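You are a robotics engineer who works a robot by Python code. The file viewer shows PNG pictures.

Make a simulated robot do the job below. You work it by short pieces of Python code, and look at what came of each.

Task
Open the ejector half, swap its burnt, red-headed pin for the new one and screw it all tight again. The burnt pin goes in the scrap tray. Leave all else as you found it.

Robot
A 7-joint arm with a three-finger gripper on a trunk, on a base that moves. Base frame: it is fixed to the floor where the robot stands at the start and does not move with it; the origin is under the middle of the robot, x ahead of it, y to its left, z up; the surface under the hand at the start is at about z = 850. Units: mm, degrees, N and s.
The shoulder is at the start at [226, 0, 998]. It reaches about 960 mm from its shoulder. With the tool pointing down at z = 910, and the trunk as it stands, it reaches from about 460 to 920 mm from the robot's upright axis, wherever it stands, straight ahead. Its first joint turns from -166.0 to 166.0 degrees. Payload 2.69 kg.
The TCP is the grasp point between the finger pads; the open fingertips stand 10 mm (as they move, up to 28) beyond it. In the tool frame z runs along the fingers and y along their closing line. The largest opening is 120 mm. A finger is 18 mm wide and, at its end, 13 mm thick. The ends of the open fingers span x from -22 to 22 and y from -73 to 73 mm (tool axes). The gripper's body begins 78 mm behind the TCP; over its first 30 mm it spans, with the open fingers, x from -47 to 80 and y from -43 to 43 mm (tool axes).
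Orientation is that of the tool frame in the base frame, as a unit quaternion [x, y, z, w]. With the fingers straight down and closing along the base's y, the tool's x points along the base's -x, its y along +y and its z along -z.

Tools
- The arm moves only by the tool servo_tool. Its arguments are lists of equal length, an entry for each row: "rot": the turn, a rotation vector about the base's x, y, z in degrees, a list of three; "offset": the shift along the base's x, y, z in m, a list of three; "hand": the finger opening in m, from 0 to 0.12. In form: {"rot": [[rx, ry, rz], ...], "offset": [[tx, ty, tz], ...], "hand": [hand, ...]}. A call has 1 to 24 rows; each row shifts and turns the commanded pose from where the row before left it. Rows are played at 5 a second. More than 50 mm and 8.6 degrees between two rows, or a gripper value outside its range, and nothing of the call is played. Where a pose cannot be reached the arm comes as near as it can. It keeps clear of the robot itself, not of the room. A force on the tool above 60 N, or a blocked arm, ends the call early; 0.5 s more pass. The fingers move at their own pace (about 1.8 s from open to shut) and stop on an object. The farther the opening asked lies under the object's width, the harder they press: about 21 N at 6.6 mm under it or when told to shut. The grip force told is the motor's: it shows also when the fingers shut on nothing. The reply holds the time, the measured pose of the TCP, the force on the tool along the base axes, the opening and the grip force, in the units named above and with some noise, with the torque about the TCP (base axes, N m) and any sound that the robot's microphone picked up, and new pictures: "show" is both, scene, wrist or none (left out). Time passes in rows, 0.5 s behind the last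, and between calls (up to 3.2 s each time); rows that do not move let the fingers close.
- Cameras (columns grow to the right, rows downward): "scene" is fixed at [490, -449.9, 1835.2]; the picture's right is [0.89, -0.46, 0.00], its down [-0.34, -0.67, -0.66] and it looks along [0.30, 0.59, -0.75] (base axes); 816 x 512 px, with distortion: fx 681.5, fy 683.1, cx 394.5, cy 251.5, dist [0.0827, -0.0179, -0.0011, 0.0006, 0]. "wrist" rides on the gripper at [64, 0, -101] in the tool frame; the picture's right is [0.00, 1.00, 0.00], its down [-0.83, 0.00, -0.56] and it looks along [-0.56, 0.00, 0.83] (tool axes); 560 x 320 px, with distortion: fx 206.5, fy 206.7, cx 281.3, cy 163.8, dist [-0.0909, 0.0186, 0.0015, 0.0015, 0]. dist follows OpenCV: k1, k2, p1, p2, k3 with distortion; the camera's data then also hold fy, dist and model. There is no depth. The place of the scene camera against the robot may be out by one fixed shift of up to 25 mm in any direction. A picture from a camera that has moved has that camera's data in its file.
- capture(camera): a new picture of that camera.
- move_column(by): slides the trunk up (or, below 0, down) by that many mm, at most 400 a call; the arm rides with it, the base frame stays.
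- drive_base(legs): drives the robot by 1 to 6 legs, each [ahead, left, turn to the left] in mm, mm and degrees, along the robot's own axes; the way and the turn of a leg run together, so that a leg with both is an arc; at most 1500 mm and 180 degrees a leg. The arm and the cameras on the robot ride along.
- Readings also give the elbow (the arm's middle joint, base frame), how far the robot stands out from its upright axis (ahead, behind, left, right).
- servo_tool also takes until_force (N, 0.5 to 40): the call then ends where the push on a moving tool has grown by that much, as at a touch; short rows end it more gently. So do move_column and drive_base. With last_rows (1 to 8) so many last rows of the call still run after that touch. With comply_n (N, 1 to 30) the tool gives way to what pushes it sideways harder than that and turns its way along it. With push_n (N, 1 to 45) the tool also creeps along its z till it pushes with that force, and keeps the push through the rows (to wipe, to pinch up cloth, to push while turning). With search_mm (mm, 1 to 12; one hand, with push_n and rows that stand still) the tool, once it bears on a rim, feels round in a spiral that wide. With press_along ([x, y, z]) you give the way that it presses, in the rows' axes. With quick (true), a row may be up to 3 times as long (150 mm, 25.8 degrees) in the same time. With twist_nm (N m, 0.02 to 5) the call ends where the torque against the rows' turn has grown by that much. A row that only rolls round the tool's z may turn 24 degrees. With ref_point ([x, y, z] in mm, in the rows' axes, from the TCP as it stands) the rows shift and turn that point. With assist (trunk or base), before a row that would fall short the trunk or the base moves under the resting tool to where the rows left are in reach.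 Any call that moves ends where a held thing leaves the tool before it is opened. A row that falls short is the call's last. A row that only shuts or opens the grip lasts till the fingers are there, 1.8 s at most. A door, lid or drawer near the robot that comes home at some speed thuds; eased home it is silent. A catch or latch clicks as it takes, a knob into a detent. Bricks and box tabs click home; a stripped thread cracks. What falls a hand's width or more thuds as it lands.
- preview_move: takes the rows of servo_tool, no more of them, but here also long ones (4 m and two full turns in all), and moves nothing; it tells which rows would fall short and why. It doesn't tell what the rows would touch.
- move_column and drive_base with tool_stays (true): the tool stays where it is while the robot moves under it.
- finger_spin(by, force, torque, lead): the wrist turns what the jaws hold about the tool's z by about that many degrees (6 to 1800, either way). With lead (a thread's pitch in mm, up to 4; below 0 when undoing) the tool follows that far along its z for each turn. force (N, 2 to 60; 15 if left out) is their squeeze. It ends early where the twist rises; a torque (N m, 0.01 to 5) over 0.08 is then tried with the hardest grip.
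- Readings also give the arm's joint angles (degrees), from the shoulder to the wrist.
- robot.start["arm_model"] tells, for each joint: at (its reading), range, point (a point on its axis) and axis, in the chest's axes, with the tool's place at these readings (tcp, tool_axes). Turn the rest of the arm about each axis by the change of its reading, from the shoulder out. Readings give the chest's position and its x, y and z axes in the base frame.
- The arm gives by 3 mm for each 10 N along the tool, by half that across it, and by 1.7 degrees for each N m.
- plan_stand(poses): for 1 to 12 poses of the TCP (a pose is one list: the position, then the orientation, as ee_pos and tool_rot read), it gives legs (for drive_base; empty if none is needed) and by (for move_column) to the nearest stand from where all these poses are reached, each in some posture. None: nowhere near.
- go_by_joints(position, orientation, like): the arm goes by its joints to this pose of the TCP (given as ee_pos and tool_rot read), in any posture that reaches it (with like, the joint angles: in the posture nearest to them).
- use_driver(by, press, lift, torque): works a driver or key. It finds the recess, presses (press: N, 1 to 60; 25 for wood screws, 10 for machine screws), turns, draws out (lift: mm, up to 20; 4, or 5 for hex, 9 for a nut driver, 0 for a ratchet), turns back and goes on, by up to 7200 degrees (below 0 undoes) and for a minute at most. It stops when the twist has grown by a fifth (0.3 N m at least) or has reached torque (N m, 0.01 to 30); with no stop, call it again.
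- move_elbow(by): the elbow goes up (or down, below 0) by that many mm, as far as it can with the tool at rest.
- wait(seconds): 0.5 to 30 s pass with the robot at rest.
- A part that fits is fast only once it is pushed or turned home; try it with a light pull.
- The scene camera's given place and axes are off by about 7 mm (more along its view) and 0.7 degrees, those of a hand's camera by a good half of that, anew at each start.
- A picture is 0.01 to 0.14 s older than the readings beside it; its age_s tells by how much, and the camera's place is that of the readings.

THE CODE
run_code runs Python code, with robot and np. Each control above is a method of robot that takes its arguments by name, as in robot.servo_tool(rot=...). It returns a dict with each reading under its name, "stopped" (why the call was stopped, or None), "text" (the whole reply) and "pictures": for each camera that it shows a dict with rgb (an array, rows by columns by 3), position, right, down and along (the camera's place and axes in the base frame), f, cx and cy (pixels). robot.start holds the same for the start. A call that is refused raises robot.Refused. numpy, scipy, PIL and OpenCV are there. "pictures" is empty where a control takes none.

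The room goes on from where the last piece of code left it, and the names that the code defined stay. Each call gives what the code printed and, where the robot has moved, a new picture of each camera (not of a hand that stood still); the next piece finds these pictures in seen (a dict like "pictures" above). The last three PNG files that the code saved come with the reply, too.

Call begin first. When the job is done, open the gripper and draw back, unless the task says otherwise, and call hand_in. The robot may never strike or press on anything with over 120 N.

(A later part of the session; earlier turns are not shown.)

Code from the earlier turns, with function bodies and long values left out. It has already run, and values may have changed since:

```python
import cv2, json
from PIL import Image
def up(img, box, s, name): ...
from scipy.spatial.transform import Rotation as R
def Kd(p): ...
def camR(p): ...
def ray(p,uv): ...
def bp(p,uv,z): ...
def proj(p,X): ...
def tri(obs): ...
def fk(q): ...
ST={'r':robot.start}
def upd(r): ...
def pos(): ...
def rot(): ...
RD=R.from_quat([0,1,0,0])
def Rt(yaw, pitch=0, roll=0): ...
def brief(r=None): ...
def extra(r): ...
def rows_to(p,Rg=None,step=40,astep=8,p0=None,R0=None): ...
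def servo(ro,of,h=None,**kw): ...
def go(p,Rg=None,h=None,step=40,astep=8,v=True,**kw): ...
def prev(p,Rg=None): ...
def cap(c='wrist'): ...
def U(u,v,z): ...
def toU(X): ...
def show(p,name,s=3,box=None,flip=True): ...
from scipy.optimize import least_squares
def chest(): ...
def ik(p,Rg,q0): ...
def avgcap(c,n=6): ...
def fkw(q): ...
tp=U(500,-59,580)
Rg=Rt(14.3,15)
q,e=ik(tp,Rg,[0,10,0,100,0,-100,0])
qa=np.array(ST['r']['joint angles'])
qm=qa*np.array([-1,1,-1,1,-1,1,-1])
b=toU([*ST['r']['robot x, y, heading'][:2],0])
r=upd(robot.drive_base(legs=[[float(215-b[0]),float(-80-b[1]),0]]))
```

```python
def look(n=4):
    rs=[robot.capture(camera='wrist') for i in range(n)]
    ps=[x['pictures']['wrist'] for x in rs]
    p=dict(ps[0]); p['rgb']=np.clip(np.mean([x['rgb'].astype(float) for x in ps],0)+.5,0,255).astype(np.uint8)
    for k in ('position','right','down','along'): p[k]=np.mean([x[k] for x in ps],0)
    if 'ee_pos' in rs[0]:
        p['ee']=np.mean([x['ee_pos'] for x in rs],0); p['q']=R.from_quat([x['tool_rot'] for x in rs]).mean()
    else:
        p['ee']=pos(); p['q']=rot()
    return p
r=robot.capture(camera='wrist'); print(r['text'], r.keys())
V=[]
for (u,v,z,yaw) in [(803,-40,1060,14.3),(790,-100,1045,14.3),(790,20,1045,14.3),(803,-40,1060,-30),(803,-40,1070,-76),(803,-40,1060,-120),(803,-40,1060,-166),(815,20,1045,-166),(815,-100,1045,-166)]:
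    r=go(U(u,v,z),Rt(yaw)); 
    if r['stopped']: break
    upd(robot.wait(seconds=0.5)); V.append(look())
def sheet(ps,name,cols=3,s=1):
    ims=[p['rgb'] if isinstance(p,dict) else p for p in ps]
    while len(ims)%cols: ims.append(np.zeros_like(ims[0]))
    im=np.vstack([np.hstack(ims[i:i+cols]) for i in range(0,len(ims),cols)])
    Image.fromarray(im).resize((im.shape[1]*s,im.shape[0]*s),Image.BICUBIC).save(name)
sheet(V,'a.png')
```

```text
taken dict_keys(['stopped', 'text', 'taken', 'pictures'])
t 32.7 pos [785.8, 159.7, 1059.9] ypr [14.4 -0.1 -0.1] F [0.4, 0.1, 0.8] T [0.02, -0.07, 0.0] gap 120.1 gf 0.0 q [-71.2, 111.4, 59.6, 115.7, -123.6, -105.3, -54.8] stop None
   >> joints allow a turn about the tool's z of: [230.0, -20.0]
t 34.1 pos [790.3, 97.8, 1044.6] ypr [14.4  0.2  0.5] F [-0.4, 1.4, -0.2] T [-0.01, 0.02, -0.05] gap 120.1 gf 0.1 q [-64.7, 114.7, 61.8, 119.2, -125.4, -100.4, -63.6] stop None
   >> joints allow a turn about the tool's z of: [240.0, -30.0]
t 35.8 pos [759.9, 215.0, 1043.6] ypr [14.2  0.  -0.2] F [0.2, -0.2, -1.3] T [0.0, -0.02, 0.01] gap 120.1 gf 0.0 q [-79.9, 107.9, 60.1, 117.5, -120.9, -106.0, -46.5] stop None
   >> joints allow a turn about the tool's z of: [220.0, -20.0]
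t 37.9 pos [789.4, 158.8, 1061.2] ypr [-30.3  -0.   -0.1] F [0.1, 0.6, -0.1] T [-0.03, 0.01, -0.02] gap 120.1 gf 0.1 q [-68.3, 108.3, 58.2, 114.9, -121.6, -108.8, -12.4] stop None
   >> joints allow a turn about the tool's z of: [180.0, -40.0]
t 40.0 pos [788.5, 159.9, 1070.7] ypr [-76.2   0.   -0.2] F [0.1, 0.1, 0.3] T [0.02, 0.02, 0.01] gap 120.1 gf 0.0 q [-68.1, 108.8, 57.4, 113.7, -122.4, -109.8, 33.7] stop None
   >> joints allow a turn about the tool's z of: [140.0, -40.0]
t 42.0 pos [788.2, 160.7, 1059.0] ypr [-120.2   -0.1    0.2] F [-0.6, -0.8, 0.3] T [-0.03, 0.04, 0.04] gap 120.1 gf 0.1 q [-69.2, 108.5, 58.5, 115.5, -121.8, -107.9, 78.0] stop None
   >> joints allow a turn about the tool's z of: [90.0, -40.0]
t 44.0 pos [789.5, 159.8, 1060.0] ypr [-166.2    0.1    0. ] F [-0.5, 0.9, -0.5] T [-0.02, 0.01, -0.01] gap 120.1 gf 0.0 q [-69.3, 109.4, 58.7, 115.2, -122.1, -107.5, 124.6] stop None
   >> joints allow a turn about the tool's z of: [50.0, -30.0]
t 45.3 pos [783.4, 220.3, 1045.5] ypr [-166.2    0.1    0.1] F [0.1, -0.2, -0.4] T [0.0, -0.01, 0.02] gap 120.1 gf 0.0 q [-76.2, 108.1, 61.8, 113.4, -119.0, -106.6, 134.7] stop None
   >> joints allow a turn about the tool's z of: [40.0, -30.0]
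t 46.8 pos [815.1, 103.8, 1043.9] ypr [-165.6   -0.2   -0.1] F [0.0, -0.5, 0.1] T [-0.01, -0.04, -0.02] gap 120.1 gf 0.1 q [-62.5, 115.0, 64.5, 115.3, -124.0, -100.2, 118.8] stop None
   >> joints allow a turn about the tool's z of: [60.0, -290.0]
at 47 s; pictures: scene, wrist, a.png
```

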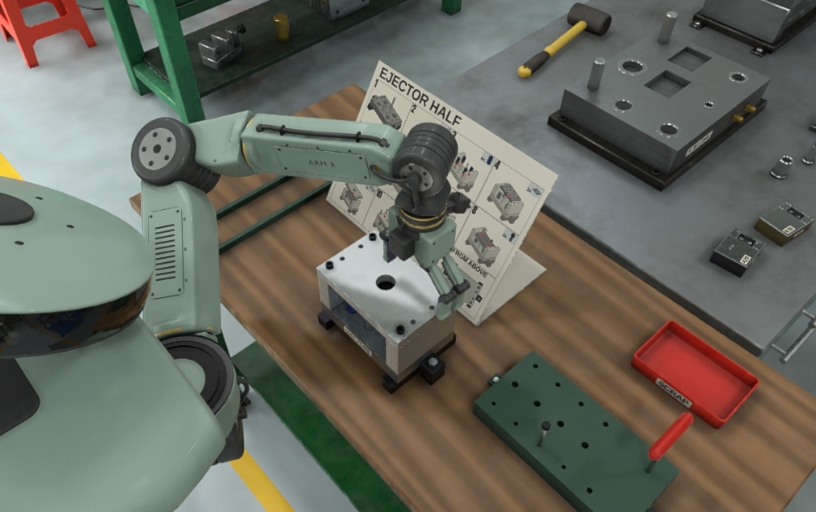

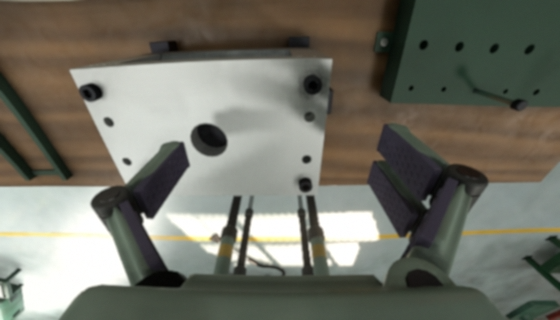

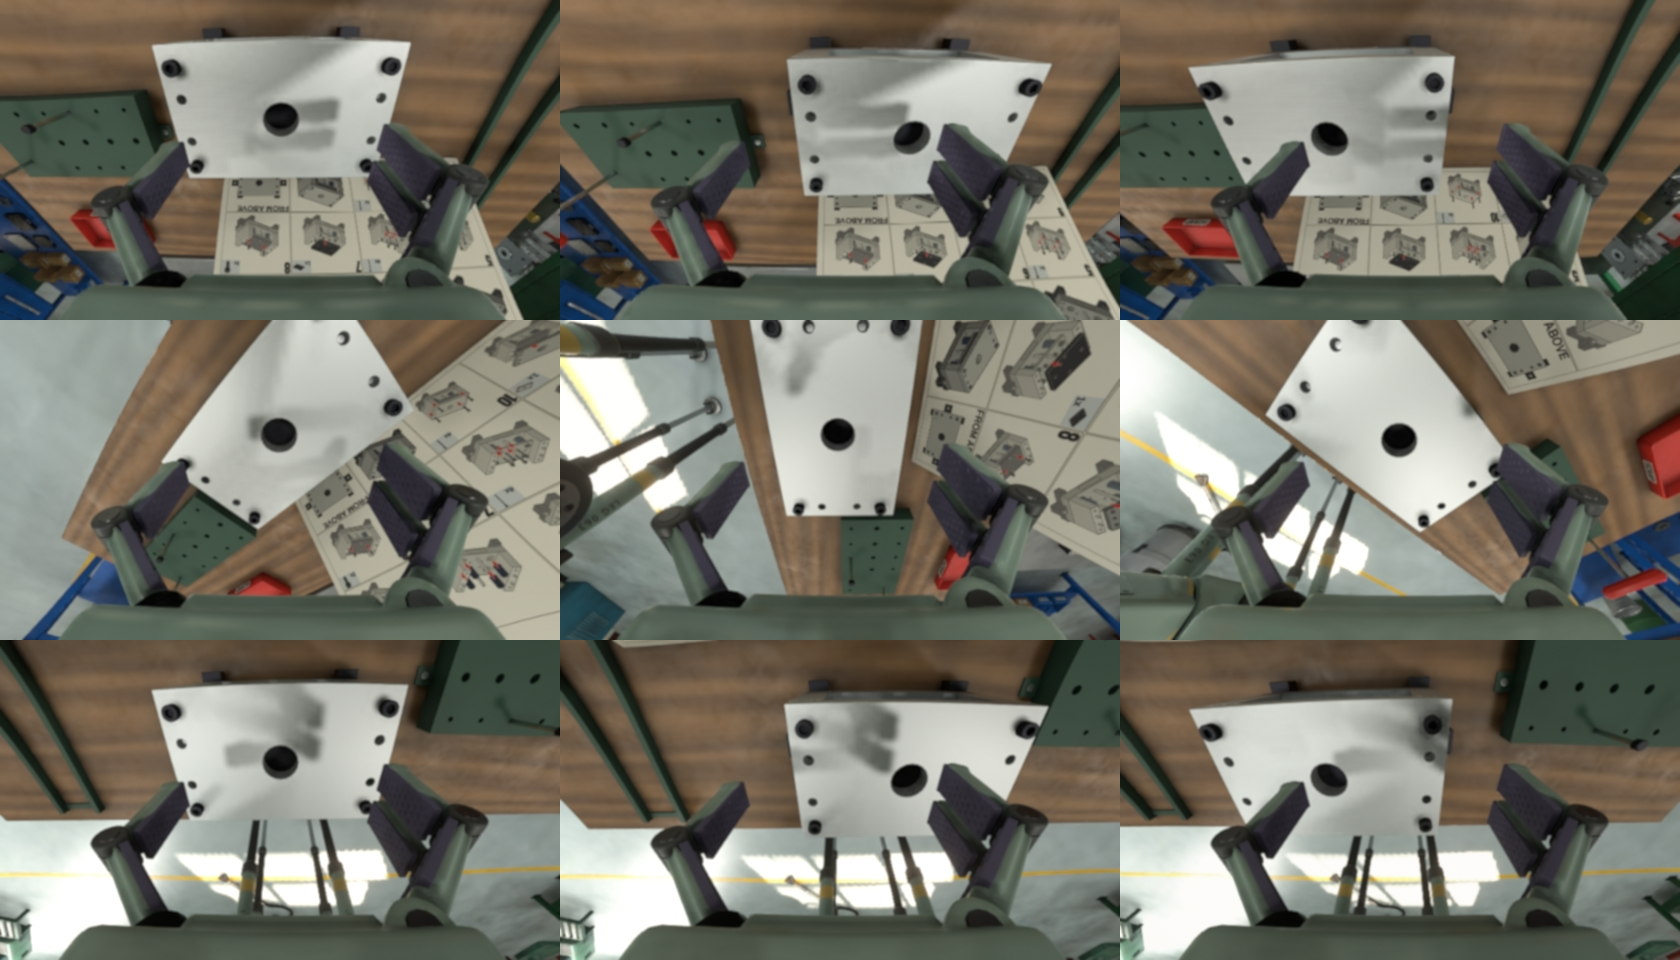

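```python
for (u,v,z,yaw,pit,rol) in [(830,-40,1060,-166,-28,0),(803,-60,1075,-166,-10,22),(803,-20,1075,-166,-10,-15)]:
    r=go(U(u,v,z),Rt(yaw,pit,rol))
    if r['stopped']: break
    upd(robot.wait(seconds=0.5)); V.append(look())
sheet(V[9:],'a.png')
ps=[cap() for i in range(6)]
print(np.array([np.r_[p['position'],p['along']*1000] for p in ps]))
rs=[robot.wait(seconds=0.5) for i in range(5)]
print(np.array([np.r_[x['ee_pos'],np.array(x['tool_rot'])*1000,x['force']] for x in rs]))
# camera in tool
for p in V:
    print(p['q'].inv().apply(p['position']-p['ee']), (p['q'].inv()*R.from_matrix(camR(p))).as_euler('xyz',degrees=True))
```

```text
t 48.5 pos [814.5, 165.0, 1060.7] ypr [-166.4   27.9   -0.4] F [0.3, -0.1, -0.3] T [0.0, 0.0, 0.03] gap 120.1 gf 0.1 q [-79.9, 107.6, 52.6, 131.0, -104.2, -89.8, 121.9] stop None
   >> joints allow a turn about the tool's z of: [50.0, -50.0]
t 50.2 pos [793.1, 140.7, 1074.7] ypr [-165.7    9.9   22.1] F [-0.1, 1.0, 0.4] T [-0.03, -0.03, 0.0] gap 120.1 gf 0.1 q [-77.0, 98.8, 52.0, 119.8, -125.0, -93.4, 127.9] stop None
   >> joints allow a turn about the tool's z of: [50.0, -60.0]
t 52.0 pos [785.1, 179.1, 1076.0] ypr [-166.1    9.8  -15.1] F [0.9, 0.0, 1.1] T [0.07, 0.06, 0.04] gap 120.1 gf 0.0 q [-72.2, 117.0, 57.4, 121.2, -113.7, -108.1, 122.8] stop None
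   >> joints allow a turn about the tool's z of: [50.0, -10.0]
[[ 837.   165.7 1183.  -450.9  107.  -886.2]
 [ 837.   165.7 1183.  -450.9  107.  -886.2]
 [ 837.   165.7 1183.  -450.9  107.  -886.2]
 [ 837.   165.7 1183.  -450.9  107.  -886.2]
 [ 837.   165.7 1183.  -450.9  107.  -886.2]
 [ 837.   165.7 1183.  -450.9  107.  -886.2]]
[[ 785.   178.9 1076.2  979.   131.    68.  -139.    -0.1    0.1    0.2]
 [ 785.   178.9 1076.2  979.   131.    68.  -139.    -0.1    0.     0.5]
 [ 785.   178.9 1076.2  979.   131.    68.  -139.    -0.3   -0.4   -0.4]
 [ 785.   178.9 1076.2  979.   131.    68.  -139.    -0.8    0.6   -0.1]
 [ 785.   178.9 1076.2  979.   131.    68.  -139.     0.6   -0.1   -0.8]]
[  64.71   -0.15 -101.27] [-33.92  -0.01  89.72]
[  61.93   -1.   -102.43] [-33.68   0.14  89.59]
[  62.33    0.58 -100.71] [-33.72  -0.09  89.78]
[  63.42    0.32 -100.13] [-33.71   0.1   89.72]
[  64.33    0.33 -100.88] [-33.75   0.01  89.74]
[  64.54   -0.93 -102.53] [-33.73  -0.03  89.81]
[  62.92   -0.04 -101.88] [-33.57  -0.02  89.68]
[  66.07   -0.16 -100.87] [-33.73  -0.09  89.73]
[  65.08    2.04 -101.46] [-33.81  -0.13  89.81]
[  65.05   -1.95 -102.32] [-33.61  -0.03  89.62]
[  63.59    0.16 -101.68] [-33.82  -0.05  89.62]
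[  64.71   -0.61 -100.48] [-33.79  -0.01  89.78]
at 55 s; pictures: scene, wrist, a.png
```

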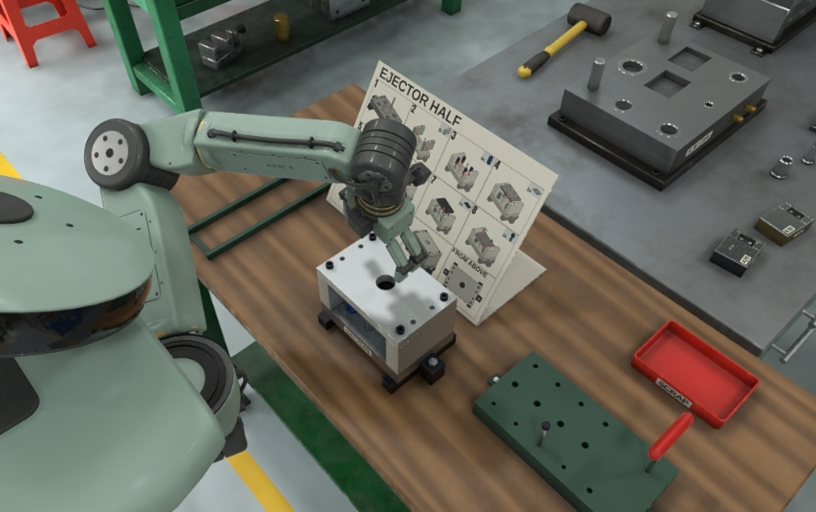

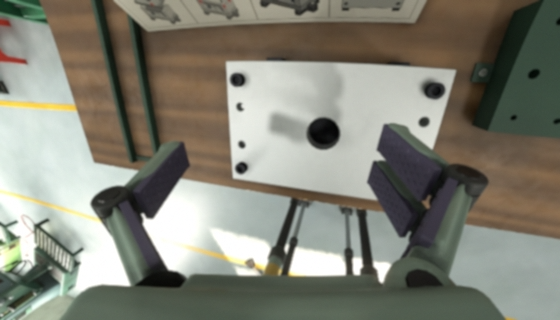

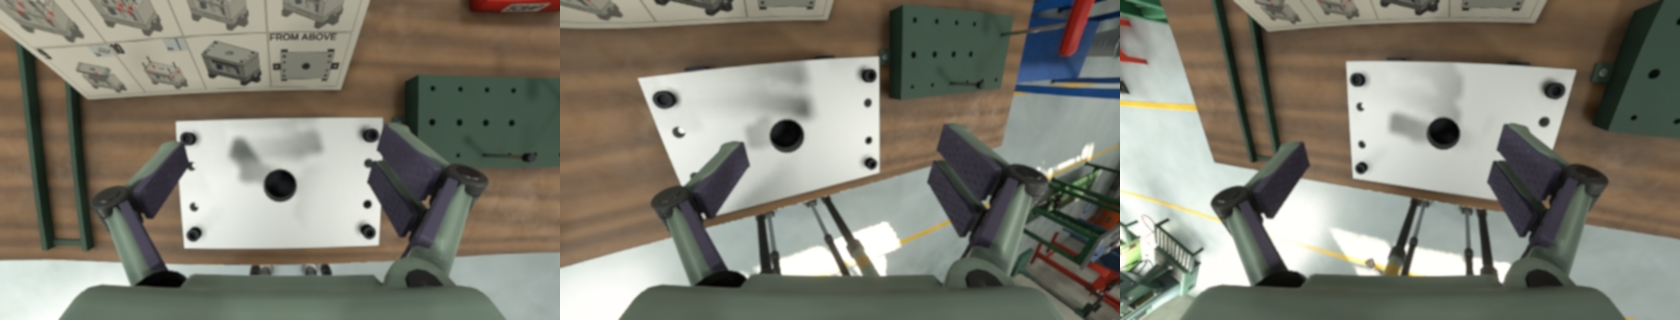

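```python
from scipy.ndimage import map_coordinates, gaussian_filter
# finger/body mask for open gripper (True = usable)
def handmask():
    m=np.ones((320,560),np.uint8)
    cv2.fillPoly(m,[np.array([(86,200),(125,180),(160,138),(186,135),(194,168),(158,220),(150,225),(172,265),(395,265),(410,240),(390,235),(362,185),(372,150),(382,118),(405,120),(450,160),(485,165),(493,185),(472,210),(455,270),(480,285),(515,320),(50,320),(80,282),(125,278),(95,220)])],0)
    return m.astype(bool)
HM=handmask()
def gray(p): return p['rgb'].astype(float).mean(2)
def pj(K,d,Rc,C,X):
    Xc=(X-C)@Rc; x=Xc[:,0]/Xc[:,2]; y=Xc[:,1]/Xc[:,2]; r2=x*x+y*y
    k=1+d[0]*r2+d[1]*r2*r2
    xd=x*k+2*d[2]*x*y+d[3]*(r2+2*x*x); yd=y*k+d[2]*(r2+2*y*y)+2*d[3]*x*y
    return np.c_[K[0,0]*xd+K[0,2],K[1,1]*yd+K[1,2]]
def edges(g,uv,nrm,rng,sign,mask=None,thr=6):
    # sign=+1: brighter along +nrm ; returns edge points and validity
    t=np.arange(-rng-1,rng+1.01,.25)
    P=uv[:,None,:]+t[None,:,None]*nrm[:,None,:]
    prof=map_coordinates(g,[P[...,1],P[...,0]],order=3,mode='nearest')
    gr=np.gradient(prof,.25,axis=1); gr=gaussian_filter(gr,(0,2)); gr=np.abs(gr) if sign==0 else gr*sign
    i=np.argmax(gr[:,4:-4],1)+4; n=np.arange(len(uv))
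    a,b,c=gr[n,i-1],gr[n,i],gr[n,i+1]; den=a-2*b+c; den[den==0]=-1e-9
    s=t[i]+.25*np.clip(.5*(a-c)/den,-1,1)
    E=uv+s[:,None]*nrm
    ok=(b>thr)&(i>4)&(i<len(t)-5)&(E[:,0]>3)&(E[:,0]<g.shape[1]-4)&(E[:,1]>3)&(E[:,1]<g.shape[0]-4)
    if mask is not None: ok&=mask[np.clip(E[:,1].astype(int),0,g.shape[0]-1),np.clip(E[:,0].astype(int),0,g.shape[1]-1)]
    return E,ok
def rz(a): 
    a=np.radians(a); return np.array([[np.cos(a),-np.sin(a),0],[np.sin(a),np.cos(a),0],[0,0,1]])
def plate_model(m):
    cx,cy,z,yaw,a,b,rc,hu,hv,rh=m
    P=[];N=[]
    for s in (-1,1):
        for t in np.linspace(-.92,.92,24): P.append([s*a,t*b,0]);N.append([-s,0,0])
        for t in np.linspace(-.9,.9,16): P.append([t*a,s*b,0]);N.append([0,-s,0])
    for th in np.linspace(0,2*np.pi,24,endpoint=False): P.append([rc*np.cos(th),rc*np.sin(th),0]);N.append([np.cos(th),np.sin(th),0])
    for su in (-1,1):
        for sv in (-1,1):
            for th in np.linspace(0,2*np.pi,8,endpoint=False): P.append([su*hu+rh*np.cos(th),sv*hv+rh*np.sin(th),0]);N.append([np.cos(th),np.sin(th),0])
    M=rz(yaw); return np.array(P)@M.T+[cx,cy,z], np.array(N)@M.T
X=[tri([(V[0],a),(V[6],b)]) for a,b in [((152,45),(378,180)),((410,42),(186,180)),((281,119),(280,122)),((181,100),(370,142)),((381,98),(190,142))]]
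for x in X: print(toU(x[0]),x[1])
for uv in [(152,45),(410,42),(281,119),(181,100),(381,98),(371,141),(187,178)]: print(toU(bp(V[0],uv,988)))
```

```text
[ 743.07 -133.76 1002.04] [array([-3.6,  0.4]), array([-2.5, -0.7])]
[740.6   54.58 998.14] [array([3.8, 0.5]), array([ 2.6, -0.6])]
[801.07 -39.44 997.5 ] [array([0.2, 0. ]), array([0.2, 0. ])]
[ 783.5  -119.58 1000.13] [array([ 0.4, -0. ]), array([0.3, 0.1])]
[782.27  42.44 995.97] [array([1.2, 0.2]), array([ 1.1, -0.2])]
[ 743.55 -139.13  988.  ]
[740.71  57.33 988.  ]
[804.82 -39.65 988.  ]
[ 787.1  -125.98  988.  ]
[784.34  45.27 988.  ]
[825.6   46.25 988.  ]
[ 871.94 -141.35  988.  ]
at 55 s; pictures: none, as the robot has not moved
```

```python
Kw,dw=Kd(V[0])
def campose(p,mount,dv=np.zeros(6)):
    Rc=camR(p); C=np.array(p['position'],float)
    C=C+Rc@mount[:3]+dv[:3]
    Rc=R.from_rotvec(np.radians(dv[3:])).as_matrix()@Rc@R.from_rotvec(np.radians(mount[3:])).as_matrix()
    return Rc,C
c0=U(803,-40,0)
m=np.array([c0[0],c0[1],994,15,60,95,13,21,82,3.3]); mount=np.zeros(6); DV=np.zeros((len(V),6))
G=[gray(p) for p in V]
def getobs(m,mount,DV,rng):
    P,N=plate_model(m); obs=[]
    for p,g,dv in zip(V,G,DV):
        Rc,C=campose(p,mount,dv); uv=pj(Kw,dw,Rc,C,P)
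        T=np.cross(N,[0,0,1]); t=pj(Kw,dw,Rc,C,P+T*.2)-uv; n=np.c_[t[:,1],-t[:,0]]; n/=np.linalg.norm(n,axis=1)[:,None]
        n*=np.sign(np.sum(n*(pj(Kw,dw,Rc,C,P+N*.2)-uv),1))[:,None]
        E,ok=edges(g,uv,n,rng,1,HM,thr=10)
        if rng>3: ok[104:]=False
        obs.append((np.where(ok)[0],E[ok],n[ok]))
    return obs
def resid(x,obs,sp,sr):
    m=x[:10];mount=x[10:16];DV=x[16:].reshape(-1,6); P,N=plate_model(m); out=[]
    for p,dv,(i,E,n) in zip(V,DV,obs):
        Rc,C=campose(p,mount,dv); out.append(np.sum((pj(Kw,dw,Rc,C,P[i])-E)*n,1)/0.4)
    out+= [mount[:3]/4,mount[3:]/.5,DV[:,:3].ravel()/sp,DV[:,3:].ravel()/sr,(m[7:]-[21,82,3.3])/5]
    return np.concatenate(out)
x=np.r_[m,mount,DV.ravel()]
for rng in (8,6,4,3,2,2):
    obs=getobs(x[:10],x[10:16],x[16:].reshape(-1,6),rng)
    s=least_squares(resid,x,args=(obs,.7,.1),loss='soft_l1'); x=s.x
    print(rng,x[:10],x[10:16],np.median(np.abs(s.fun))*.4)
print(x[16:].reshape(-1,6))
for p,dv in zip(V,x[16:].reshape(-1,6)):
    Rc,C=campose(p,x[10:16],dv); print(p['q'].inv().apply(C-p['ee']), (p['q'].inv()*R.from_matrix(Rc)).as_euler('xyz',degrees=True))
```

```text
8 [786.57 159.85 991.5   15.32  63.38  98.71  15.45  21.    82.     3.3 ] [-0.13 -0.34 -4.36  0.42  0.32 -0.15] 0.10664241972782698
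6 [786.6  159.87 991.37  15.28  63.44  98.8   15.6   21.    82.     3.3 ] [-0.06 -0.38 -4.42  0.43  0.29 -0.12] 0.09058185335121989
4 [786.6  159.87 991.36  15.28  63.44  98.8   15.6   21.    82.     3.3 ] [-0.06 -0.37 -4.41  0.44  0.3  -0.11] 0.09098161731165028
3 [786.6  159.89 991.28  15.28  63.49  98.84  15.62  20.28  84.77   3.34] [-0.08 -0.55 -4.5   0.4   0.3  -0.1 ] 0.10949478454374476
2 [786.62 159.87 991.46  15.25  63.42  98.79  15.61  20.11  85.06   4.04] [-0.03 -0.44 -4.54  0.41  0.28 -0.08] 0.09857115726346817
2 [786.63 159.87 991.45  15.25  63.42  98.78  15.61  20.11  85.07   4.08] [-0.05 -0.43 -4.53  0.41  0.29 -0.08] 0.09885206053510365
[[ 0.83  0.04 -0.24 -0.    0.08 -0.03]
 [-0.24 -0.18 -0.75 -0.07 -0.   -0.05]
 [-1.05 -0.12  0.38  0.05 -0.01  0.01]
 [-0.09 -0.1   0.95  0.04  0.01  0.05]
 [ 0.31  0.37  0.29 -0.    0.03  0.04]
 [ 0.66 -0.62 -0.49 -0.02 -0.07  0.05]
 [ 0.59  0.61 -0.43  0.02  0.04 -0.02]
 [-0.11  0.05 -0.09 -0.02  0.01 -0.03]
 [-1.63  0.76  0.41  0.01  0.02  0.01]
 [-0.02 -0.84 -0.67 -0.07  0.   -0.01]
 [ 0.85  0.09  0.15  0.05 -0.01 -0.04]
 [-1.35 -0.08  0.52  0.04  0.01  0.04]]
[  66.79   -0.38 -104.54] [-33.42   0.21  89.53]
[  65.08   -1.2  -105.21] [-33.26   0.27  89.41]
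[  66.25    0.67 -104.62] [-33.33   0.16  89.54]
[  66.32    0.12 -104.61] [-33.27   0.33  89.44]
[  67.49    0.66 -104.7 ] [-33.33   0.17  89.48]
[  67.2    -0.11 -105.57] [-33.3    0.24  89.54]
[  66.51   -0.55 -104.98] [-33.19   0.15  89.47]
[  68.85   -0.3  -104.3 ] [-33.34   0.13  89.53]
[  66.56    0.85 -105.38] [-33.42   0.05  89.58]
[  67.42   -1.2  -105.37] [-33.22   0.23  89.37]
[  67.34    0.21 -105.16] [-33.4    0.11  89.45]
[  66.37   -1.1  -104.65] [-33.38   0.15  89.51]
at 55 s; pictures: none, as the robot has not moved
```

```python
MOUNT=x[10:16].copy(); PM=x[:10].copy()
CT=np.mean([p['q'].inv().apply(campose(p,MOUNT,dv)[1]-p['ee']) for p,dv in zip(V,x[16:].reshape(-1,6))],0)
RT=R.from_matrix([ (p['q'].inv()*R.from_matrix(campose(p,MOUNT,dv)[0])).as_matrix() for p,dv in zip(V,x[16:].reshape(-1,6))]).mean()
print(CT,RT.as_euler('xyz',degrees=True))
DVcal=x[16:].reshape(-1,6).copy()
def setcam(p,Rc,C):
    p=dict(p); p['position']=C; p['right'],p['down'],p['along']=Rc[:,0],Rc[:,1],Rc[:,2]; return p
def fix(p):
    Rc,C=campose(p,MOUNT); C2=p['ee']+p['q'].apply(CT)
    return setcam(p,Rc,(C+C2)/2)
VC=[setcam(p,*campose(p,MOUNT,dv)) for p,dv in zip(V,DVcal)]
print(np.array([fix(p)['position']-q_['position'] for p,q_ in zip(V,VC)]).std(0))
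YAW=15.25
TH=np.radians(YAW); cU=np.array([np.cos(TH),np.sin(TH),0]); cV=np.array([-np.sin(TH),np.cos(TH),0])
MC=toU(PM[:3]); print(MC)
def M(a,b,z): return U(MC[0]+a,MC[1]+b,z)
def toM(X): return toU(X)-[MC[0],MC[1],0]
def lk(n=4,w=True):
    if w: upd(robot.wait(seconds=0.5))
    return fix(look(n))
def goyaw(p,yaw,**kw):
    # level tool, turning by the long way if needed (yaw kept in 25..-215)
    y0=(rot()*RD.inv()).as_euler('ZYX',degrees=True)[0]
    if y0>90: y0-=360
    n=int(np.ceil(abs(yaw-y0)/150)); p0=pos(); n=max(n,1)
    for i in range(1,n+1):
        r=go(p0+(np.array(p)-p0)*i/n,Rt(y0+(yaw-y0)*i/n),**kw)
        if r['stopped']: break
    return r
goyaw(M(-30,0,1080),YAW)
prev(M(-110,0,1000),Rt(YAW,45))
```

```text
[  66.85   -0.19 -104.92] [-33.32   0.18  89.49]
[0.59 0.29 0.25]
[800.98 -52.67 991.45]
t 57.8 pos [769.1, 165.4, 1077.9] ypr [-75.3  -0.    0.2] F [-0.3, -0.1, 0.4] T [0.0, 0.01, 0.01] gap 120.1 gf 0.0 q [-75.7, 115.1, 57.8, 115.5, -127.5, -104.5, 37.9] stop None
   >> joints allow a turn about the tool's z of: [140.0, 0.0]
t 60.6 pos [757.3, 153.0, 1079.2] ypr [15.5  0.  -0.2] F [0.5, 0.2, 0.5] T [0.0, 0.0, -0.01] gap 120.1 gf 0.0 q [-76.6, 115.6, 56.2, 117.5, -129.5, -104.1, -55.0] stop None
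   >> joints allow a turn about the tool's z of: [230.0, 0.0]
would fall short: row 1 (row 1: joint 4 at its end (1 is at the shoulder); short by 46.0 mm and 18.0 degrees; the last pose is in reach with the trunk moved by -150.0 mm; with assist the robot looks for a place from which the rows are in reach)
at 61 s; pictures: scene, wrist
```

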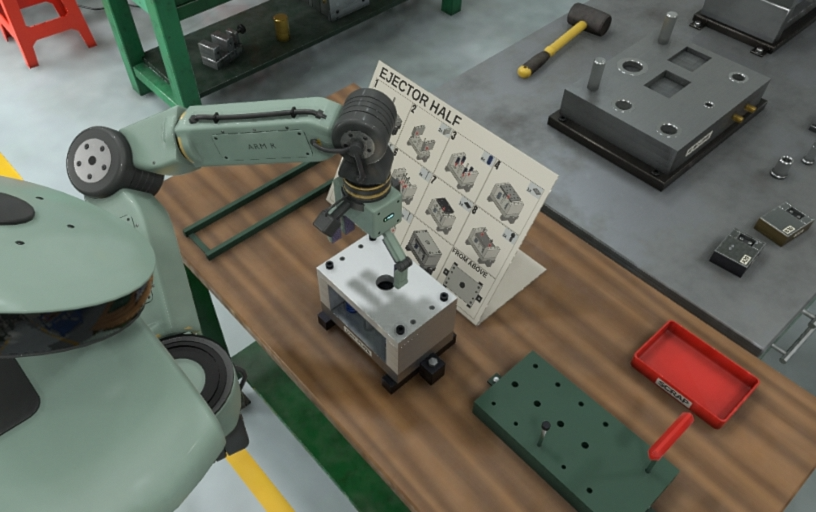

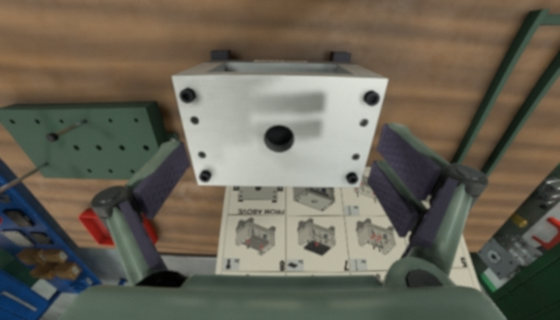

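```python
prev(M(-125,0,905),Rt(YAW,12))
go(M(-125,0,1050),Rt(YAW,0))
r=go(M(-125,0,960),Rt(YAW,12))
F1=lk()
r=go(M(-125,0,905),Rt(YAW,12),until_force=8)
F2=lk()
show(F1,'a.png',4,(130,80,430,300));show(F2,'b.png',4,(130,100,430,300))
```

```text
would fall short: row 1 (row 1: joint 4 at its end (1 is at the shoulder); short by 55.0 mm and 3.0 degrees; the last pose is in reach with the trunk moved by -100.0 mm; with assist the robot looks for a place from which the rows are in reach)
t 61.6 pos [666.5, 127.0, 1048.7] ypr [15.1  0.1  0.2] F [-0.2, 0.3, -1.0] T [0.0, -0.04, 0.03] gap 120.1 gf 0.0 q [-86.3, 110.1, 46.0, 134.4, -135.9, -103.3, -62.1] stop None
   >> joints allow a turn about the tool's z of: [240.0, 0.0]
t 62.5 pos [666.3, 127.2, 986.4] ypr [15.2 -8.6  0.2] F [0.4, -0.5, 0.0] T [-0.04, 0.01, 0.0] gap 120.1 gf 0.0 q [-90.4, 104.0, 48.5, 146.8, -124.7, -95.1, -64.6] stop None
   >> out of reach, approached as far as the arm can: row 3 (row 3: joint 4 at its end (1 is at the shoulder); short by 25.0 mm and 4.0 degrees) | joints allow a turn about the tool's z of: [250.0, -30.0]
t 63.4 pos [667.2, 127.3, 984.9] ypr [15.2 -8.6  0.1] F [-0.3, -0.5, 0.8] T [-0.03, 0.0, -0.01] gap 120.1 gf 0.2 q [-90.4, 103.8, 48.8, 146.8, -124.5, -95.1, -64.4] stop None
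   >> out of reach, approached as far as the arm can: row 1 (row 1: joint 4 at its end (1 is at the shoulder); short by 25.0 mm and 1.0 degrees) | joints allow a turn about the tool's z of: [250.0, -30.0]
at 64 s; pictures: scene, wrist, a.png, b.png
```

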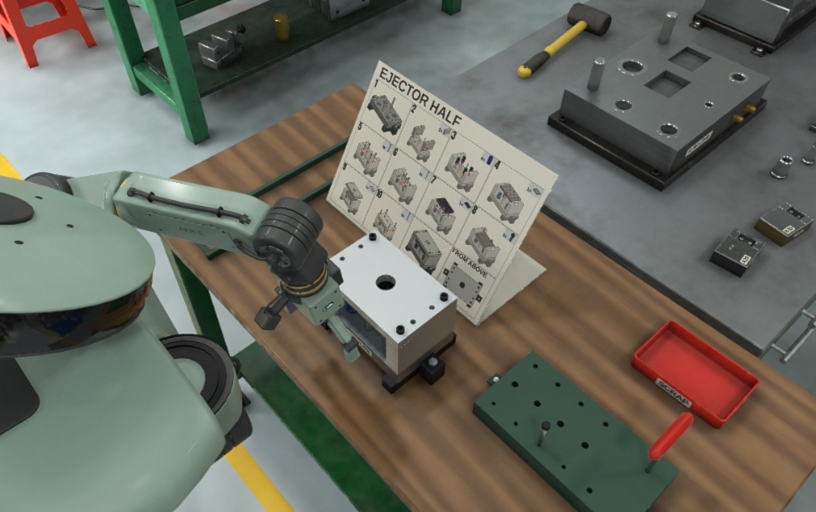

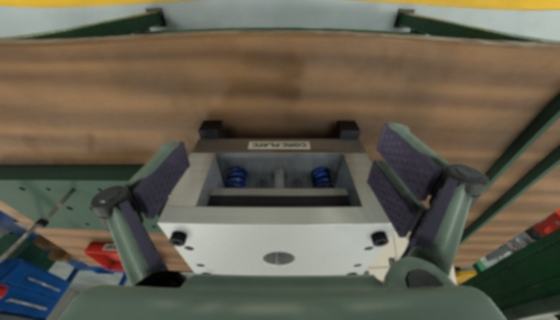

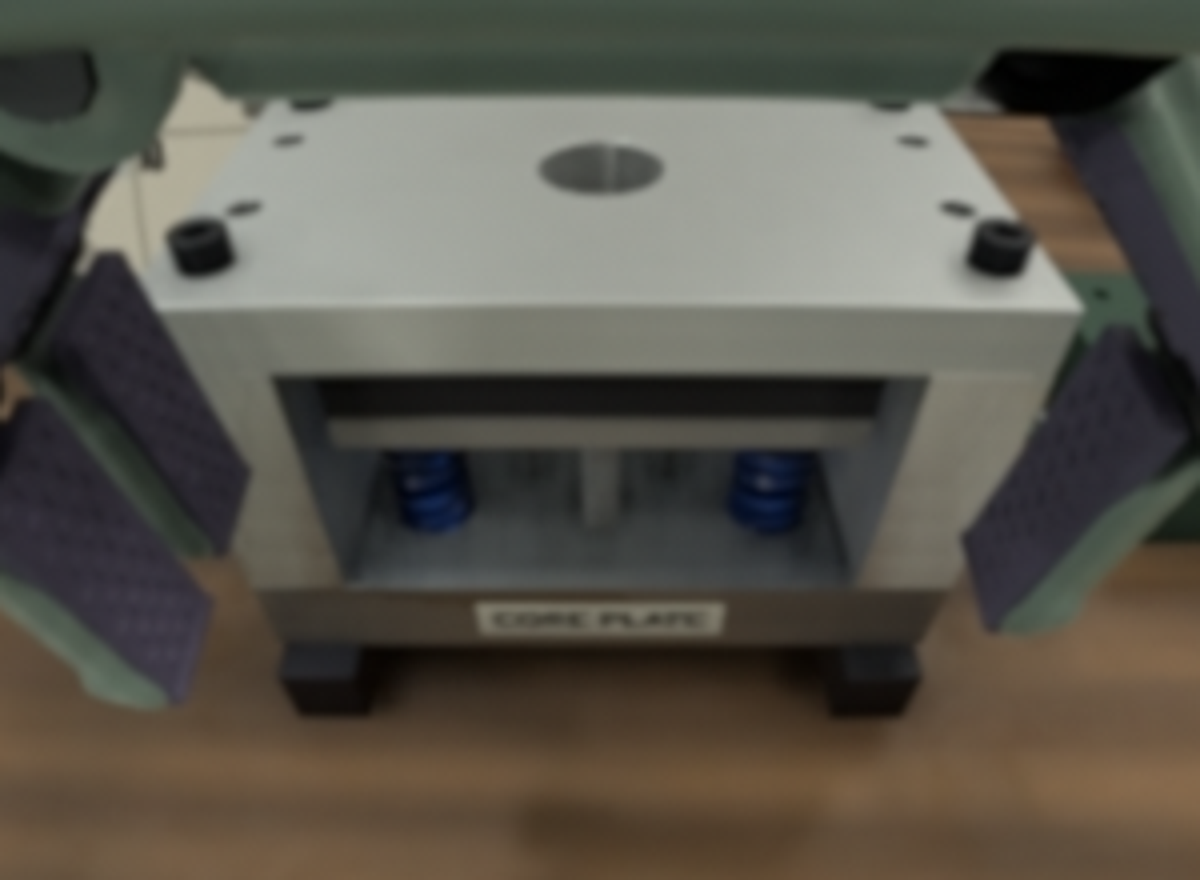

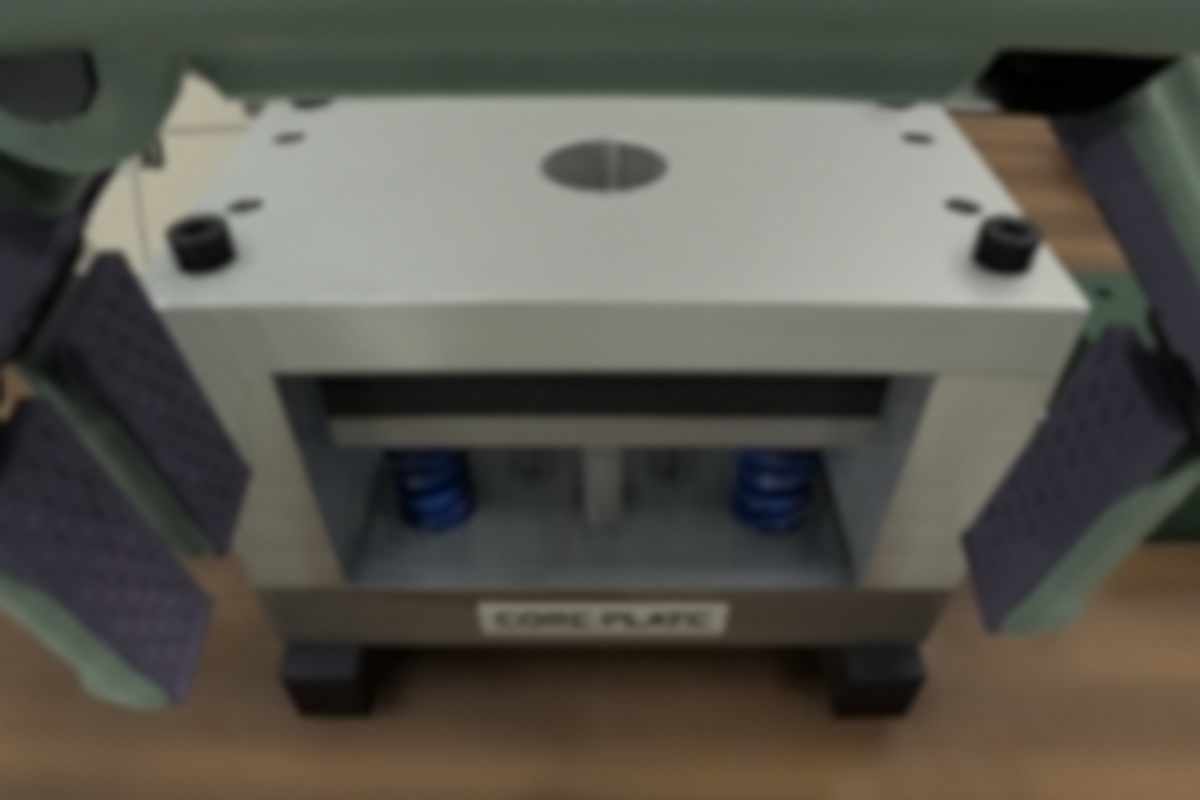

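```python
r=upd(robot.drive_base(legs=[[-160,0,0]],tool_stays=True)); brief(); extra(r); print(r['robot x, y, heading'])
prev(M(-115,0,945),Rt(YAW,40))
go(M(-125,0,975),Rt(YAW,30))
F3=lk()
go(M(-115,0,945),Rt(YAW,42),until_force=8)
F4=lk()
show(F3,'a.png',4,(130,80,430,300));show(F4,'b.png',4,(130,60,430,280))
```

```text
t 67.8 pos [667.0, 128.2, 985.1] ypr [15.2 -8.6  0.2] F [0.4, -0.6, -0.6] T [-0.03, 0.02, 0.02] gap 120.1 gf 0.0 q [-72.6, 108.5, 68.1, 123.0, -110.4, -92.5, -55.6] stop None
[76.5, -64.1, 14.6]
every row is in reach
t 69.0 pos [666.4, 127.2, 974.1] ypr [ 15.3 -29.8  -0.1] F [1.0, 0.5, -0.4] T [-0.03, 0.01, 0.01] gap 120.1 gf 0.0 q [-82.0, 104.2, 64.8, 139.9, -91.8, -80.7, -63.9] stop None
   >> joints allow a turn about the tool's z of: [230.0, -100.0]
t 70.7 pos [675.6, 129.2, 952.0] ypr [ 15.2 -39.1   0.1] F [-0.8, 0.2, -0.2] T [0.01, -0.03, 0.03] gap 120.1 gf 0.1 q [-84.1, 100.8, 69.8, 146.6, -76.5, -76.1, -69.3] stop None
   >> out of reach, approached as far as the arm can: row 2 (row 2: joint 4 at its end (1 is at the shoulder); short by 7.0 mm and 3.0 degrees) | joints allow a turn about the tool's z of: [110.0, -110.0]
at 71 s; pictures: scene, wrist, a.png, b.png
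```

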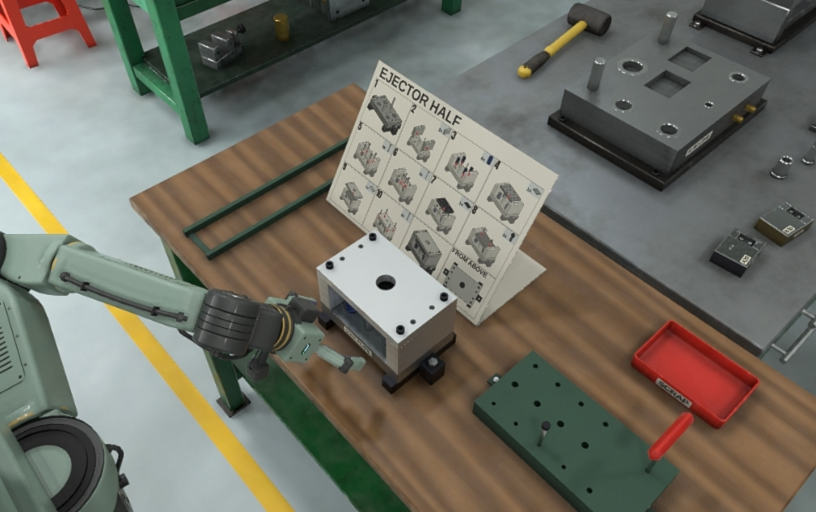

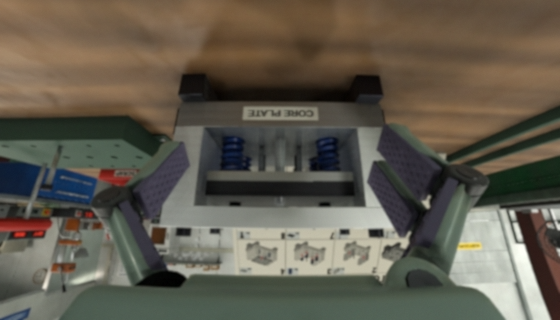

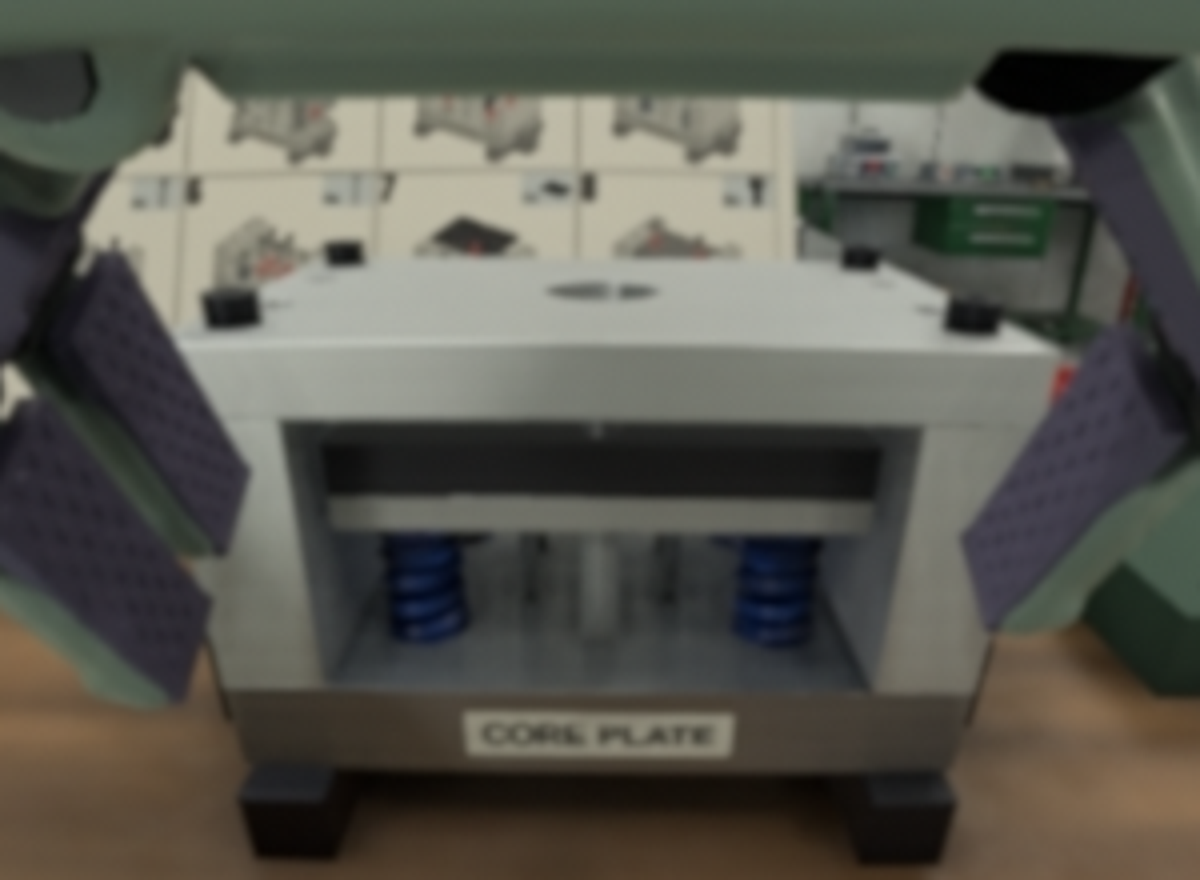

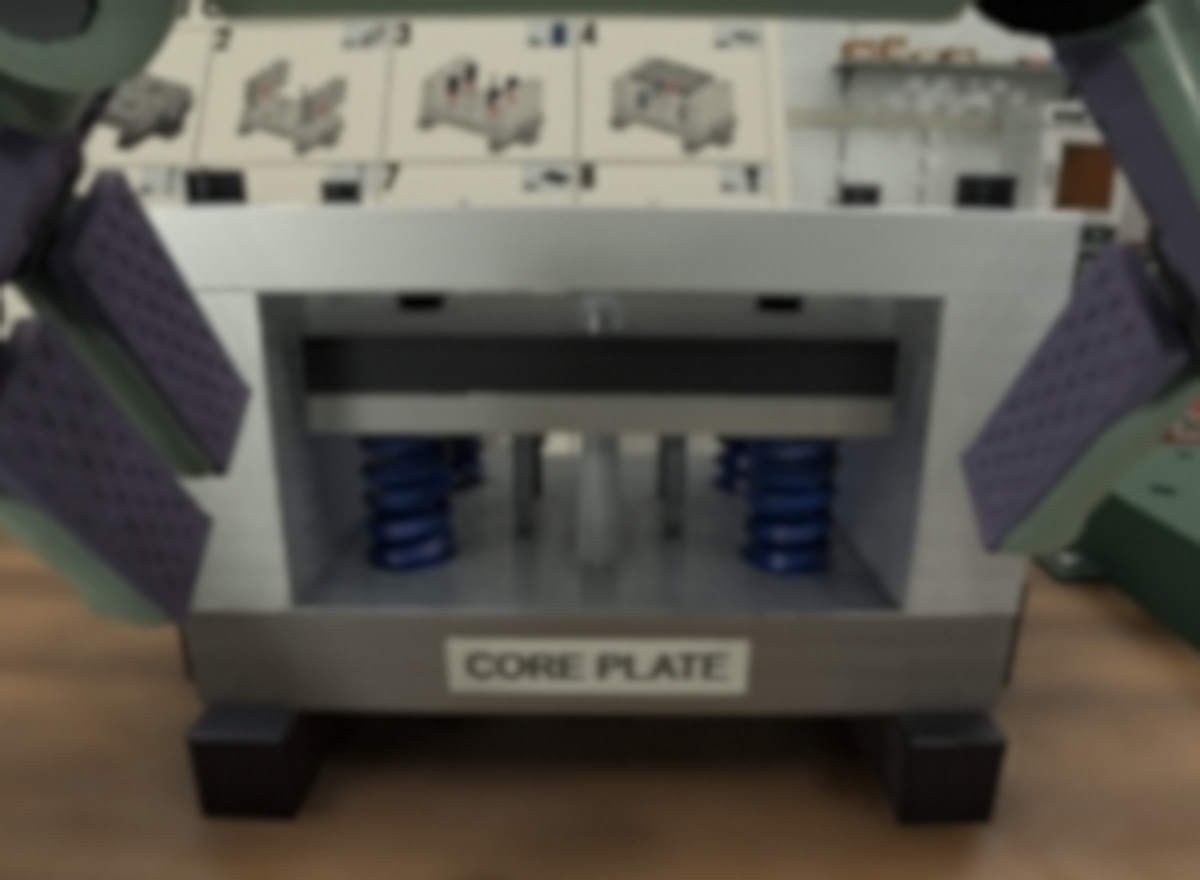

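```python
def unf(uv,box,s):  # flipped, scaled crop -> raw pixel
    return (box[2]-(uv[0]+.5)/s-.5, box[3]-(uv[1]+.5)/s-.5)
def bpu(p,uv,a):  # intersect with plane M-u = a
    o,v=ray(p,uv); t=(a-toM(o)[0])/(v@cU); return toM(o+v*t)
b4=(130,60,430,280); b3=(130,80,430,300); b2=(130,100,430,300)
for n,uv in [('top',(600,209)),('under',(600,293)),('winL',(260,293)),('winR',(943,297)),('winLb',(290,608)),('winRb',(903,610)),('corebot',(600,713)),('TR',(1078,213))]:
    print(n,bpu(F4,unf(uv,b4,4),-63.2))
for n,a,b,c in [('ej TL',(303,339),(324,446),None),('ej TR',(897,340),(880,446),None),('ej BL',(306,394),(328,497),(330,418)),('ej BR',(895,396),(876,500),(878,418)),('ret BL',(309,432),(331,528),(335,446)),('ret BR',(892,436),(872,531),(872,446)),('foot',(203,816),(254,856),(300,714)),('spring',(412,570),(428,642),(438,531)),('pillar',(600,570),(600,640),(602,526))]:
    o=[(F4,unf(a,b4,4)),(F3,unf(b,b3,4))]+([(F2,unf(c,b2,4))] if c else [])
    X,e=tri(o); print(n,toM(X),e)
print(toM(F4['position']))
img=F4['rgb'].astype(float); img=(np.clip(img/130,0,1)**.7*255).astype(np.uint8)
show(img,'a.png',8,(190,160,375,240))
```

```text
top [-63.2   -0.72 990.79]
under [-63.2   -0.79 974.3 ]
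winL [-63.2   69.33 974.49]
winR [-63.2  -71.53 974.26]
winLb [-63.2   70.87 902.42]
winRb [-63.2  -71.44 902.76]
corebot [-63.2   -1.31 875.1 ]
TR [-63.2  -98.03 991.74]
ej TL [-46.72  67.29 962.31] [array([ 0.1, -0. ]), array([-0.1,  0. ])]
ej TR [-43.   -69.83 962.12] [array([0.3, 0. ]), array([-0.3, -0. ])]
ej BL [-49.27  66.56 949.94] [array([-0.2, -0.1]), array([-0.8,  0.1]), array([ 1. , -0.1])]
ej BR [-49.62 -68.64 950.32] [array([-0. ,  0.1]), array([-0.2, -0.1]), array([0.3, 0.1])]
ret BL [-49.32  67.04 941.09] [array([0.1, 0.1]), array([-0.8, -0.2]), array([0.6, 0. ])]
ret BR [-48.96 -69.36 940.94] [array([-0.2,  0.4]), array([-0.3, -0.6]), array([0.5, 0.3])]
foot [-74.72  95.02 851.2 ] [array([-0. ,  0.1]), array([-0.8, -0. ]), array([ 0.7, -0.1])]
spring [-44.16  46.54 903.7 ] [array([0.3, 0. ]), array([-0.7, -0.1]), array([0.4, 0. ])]
pillar [-41.46  -1.01 903.  ] [array([0.1, 0.2]), array([-0.5, -0.2]), array([0.3, 0.1])]
[-233.03   -0.68  991.64]
at 71 s; pictures: a.png
```

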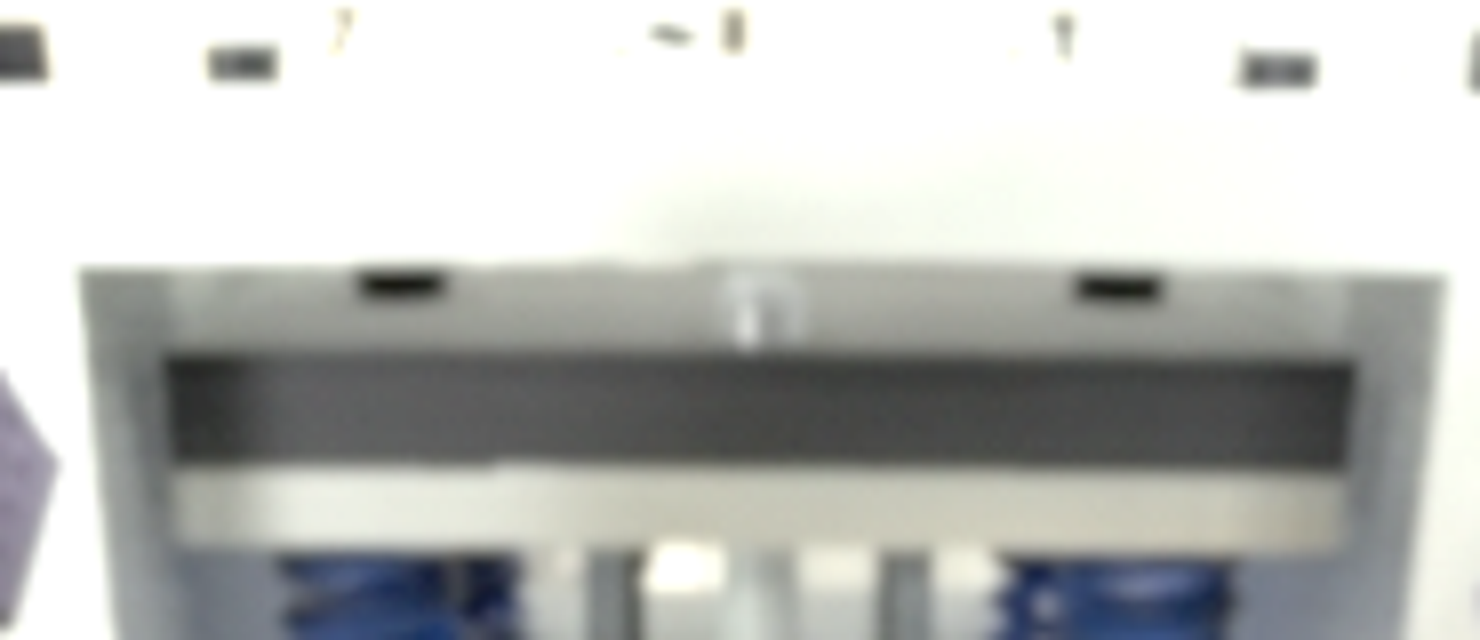

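```python
go(M(-135,0,1060),Rt(YAW,15))
go(M(-100,0,1110),Rt(YAW))
def basepos():
    b=ST['r']['robot x, y, heading']; return toU([b[0],b[1],0])[:2], b[2]
def stand(u,v,**kw):
    b,h=basepos(); d=np.array([u,v])-b; a=np.radians(YAW-h)
    leg=[float(d[0]*np.cos(a)-d[1]*np.sin(a)),float(d[0]*np.sin(a)+d[1]*np.cos(a)),0.]
    r=upd(robot.drive_base(legs=[leg],**kw)); brief(); extra(r); print('base',basepos(),'tcp M',toM(pos()))
stand(200,-210)
RV=[]
for (a,b,z,yaw) in [(-10,-230,1060,YAW),(-10,-330,1060,YAW),(-40,-420,1070,YAW)]:
    go(M(a,b,z),Rt(yaw)); RV.append(lk())
sheet(RV,'a.png',2,2)
```

```text
t 73.0 pos [655.3, 125.8, 1060.1] ypr [ 15.3 -14.9  -0. ] F [0.2, 0.0, -0.1] T [-0.01, -0.01, 0.05] gap 120.1 gf 0.1 q [-76.3, 112.4, 57.0, 121.7, -114.6, -94.7, -55.2] stop None
   >> joints allow a turn about the tool's z of: [230.0, -10.0]
t 73.9 pos [688.7, 133.7, 1111.7] ypr [15.4  0.   0. ] F [0.1, 0.0, -0.4] T [0.03, -0.03, 0.0] gap 120.1 gf 0.0 q [-64.0, 118.6, 64.2, 99.0, -123.9, -107.5, -47.7] stop None
   >> joints allow a turn about the tool's z of: [220.0, -120.0]
t 75.8 pos [865.8, 50.1, 1110.0] ypr [15.4 -0.3 -0. ] F [0.3, 0.1, -0.3] T [0.04, -0.01, -0.01] gap 120.1 gf 0.0 q [-64.1, 118.5, 64.1, 99.1, -123.8, -107.4, -47.6] stop None
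base (array([ 207.54, -209.36]), 14.9) tcp M [  47.51 -126.73 1110.  ]
t 77.1 pos [836.1, -62.6, 1060.0] ypr [15.4 -0.3 -0. ] F [0.4, 0.8, 0.5] T [0.01, -0.01, 0.04] gap 120.1 gf 0.0 q [-56.7, 116.1, 62.4, 114.6, -125.5, -101.2, -68.6] stop None
   >> joints allow a turn about the tool's z of: [250.0, -110.0]
t 78.6 pos [864.2, -163.3, 1060.8] ypr [15.2  0.3  0.3] F [0.0, -1.2, 0.1] T [0.04, 0.01, 0.01] gap 120.1 gf 0.1 q [-37.0, 115.4, 65.8, 108.3, -122.6, -103.0, -80.8] stop None
   >> joints allow a turn about the tool's z of: [260.0, -90.0]
t 80.1 pos [856.9, -255.3, 1069.8] ypr [15.2 -0.   0.2] F [-0.1, -0.4, -0.9] T [-0.03, 0.0, 0.06] gap 120.1 gf 0.1 q [-22.5, 117.3, 67.7, 103.9, -122.5, -102.8, -90.9] stop None
   >> joints allow a turn about the tool's z of: [270.0, -80.0]
at 81 s; pictures: scene, wrist
```

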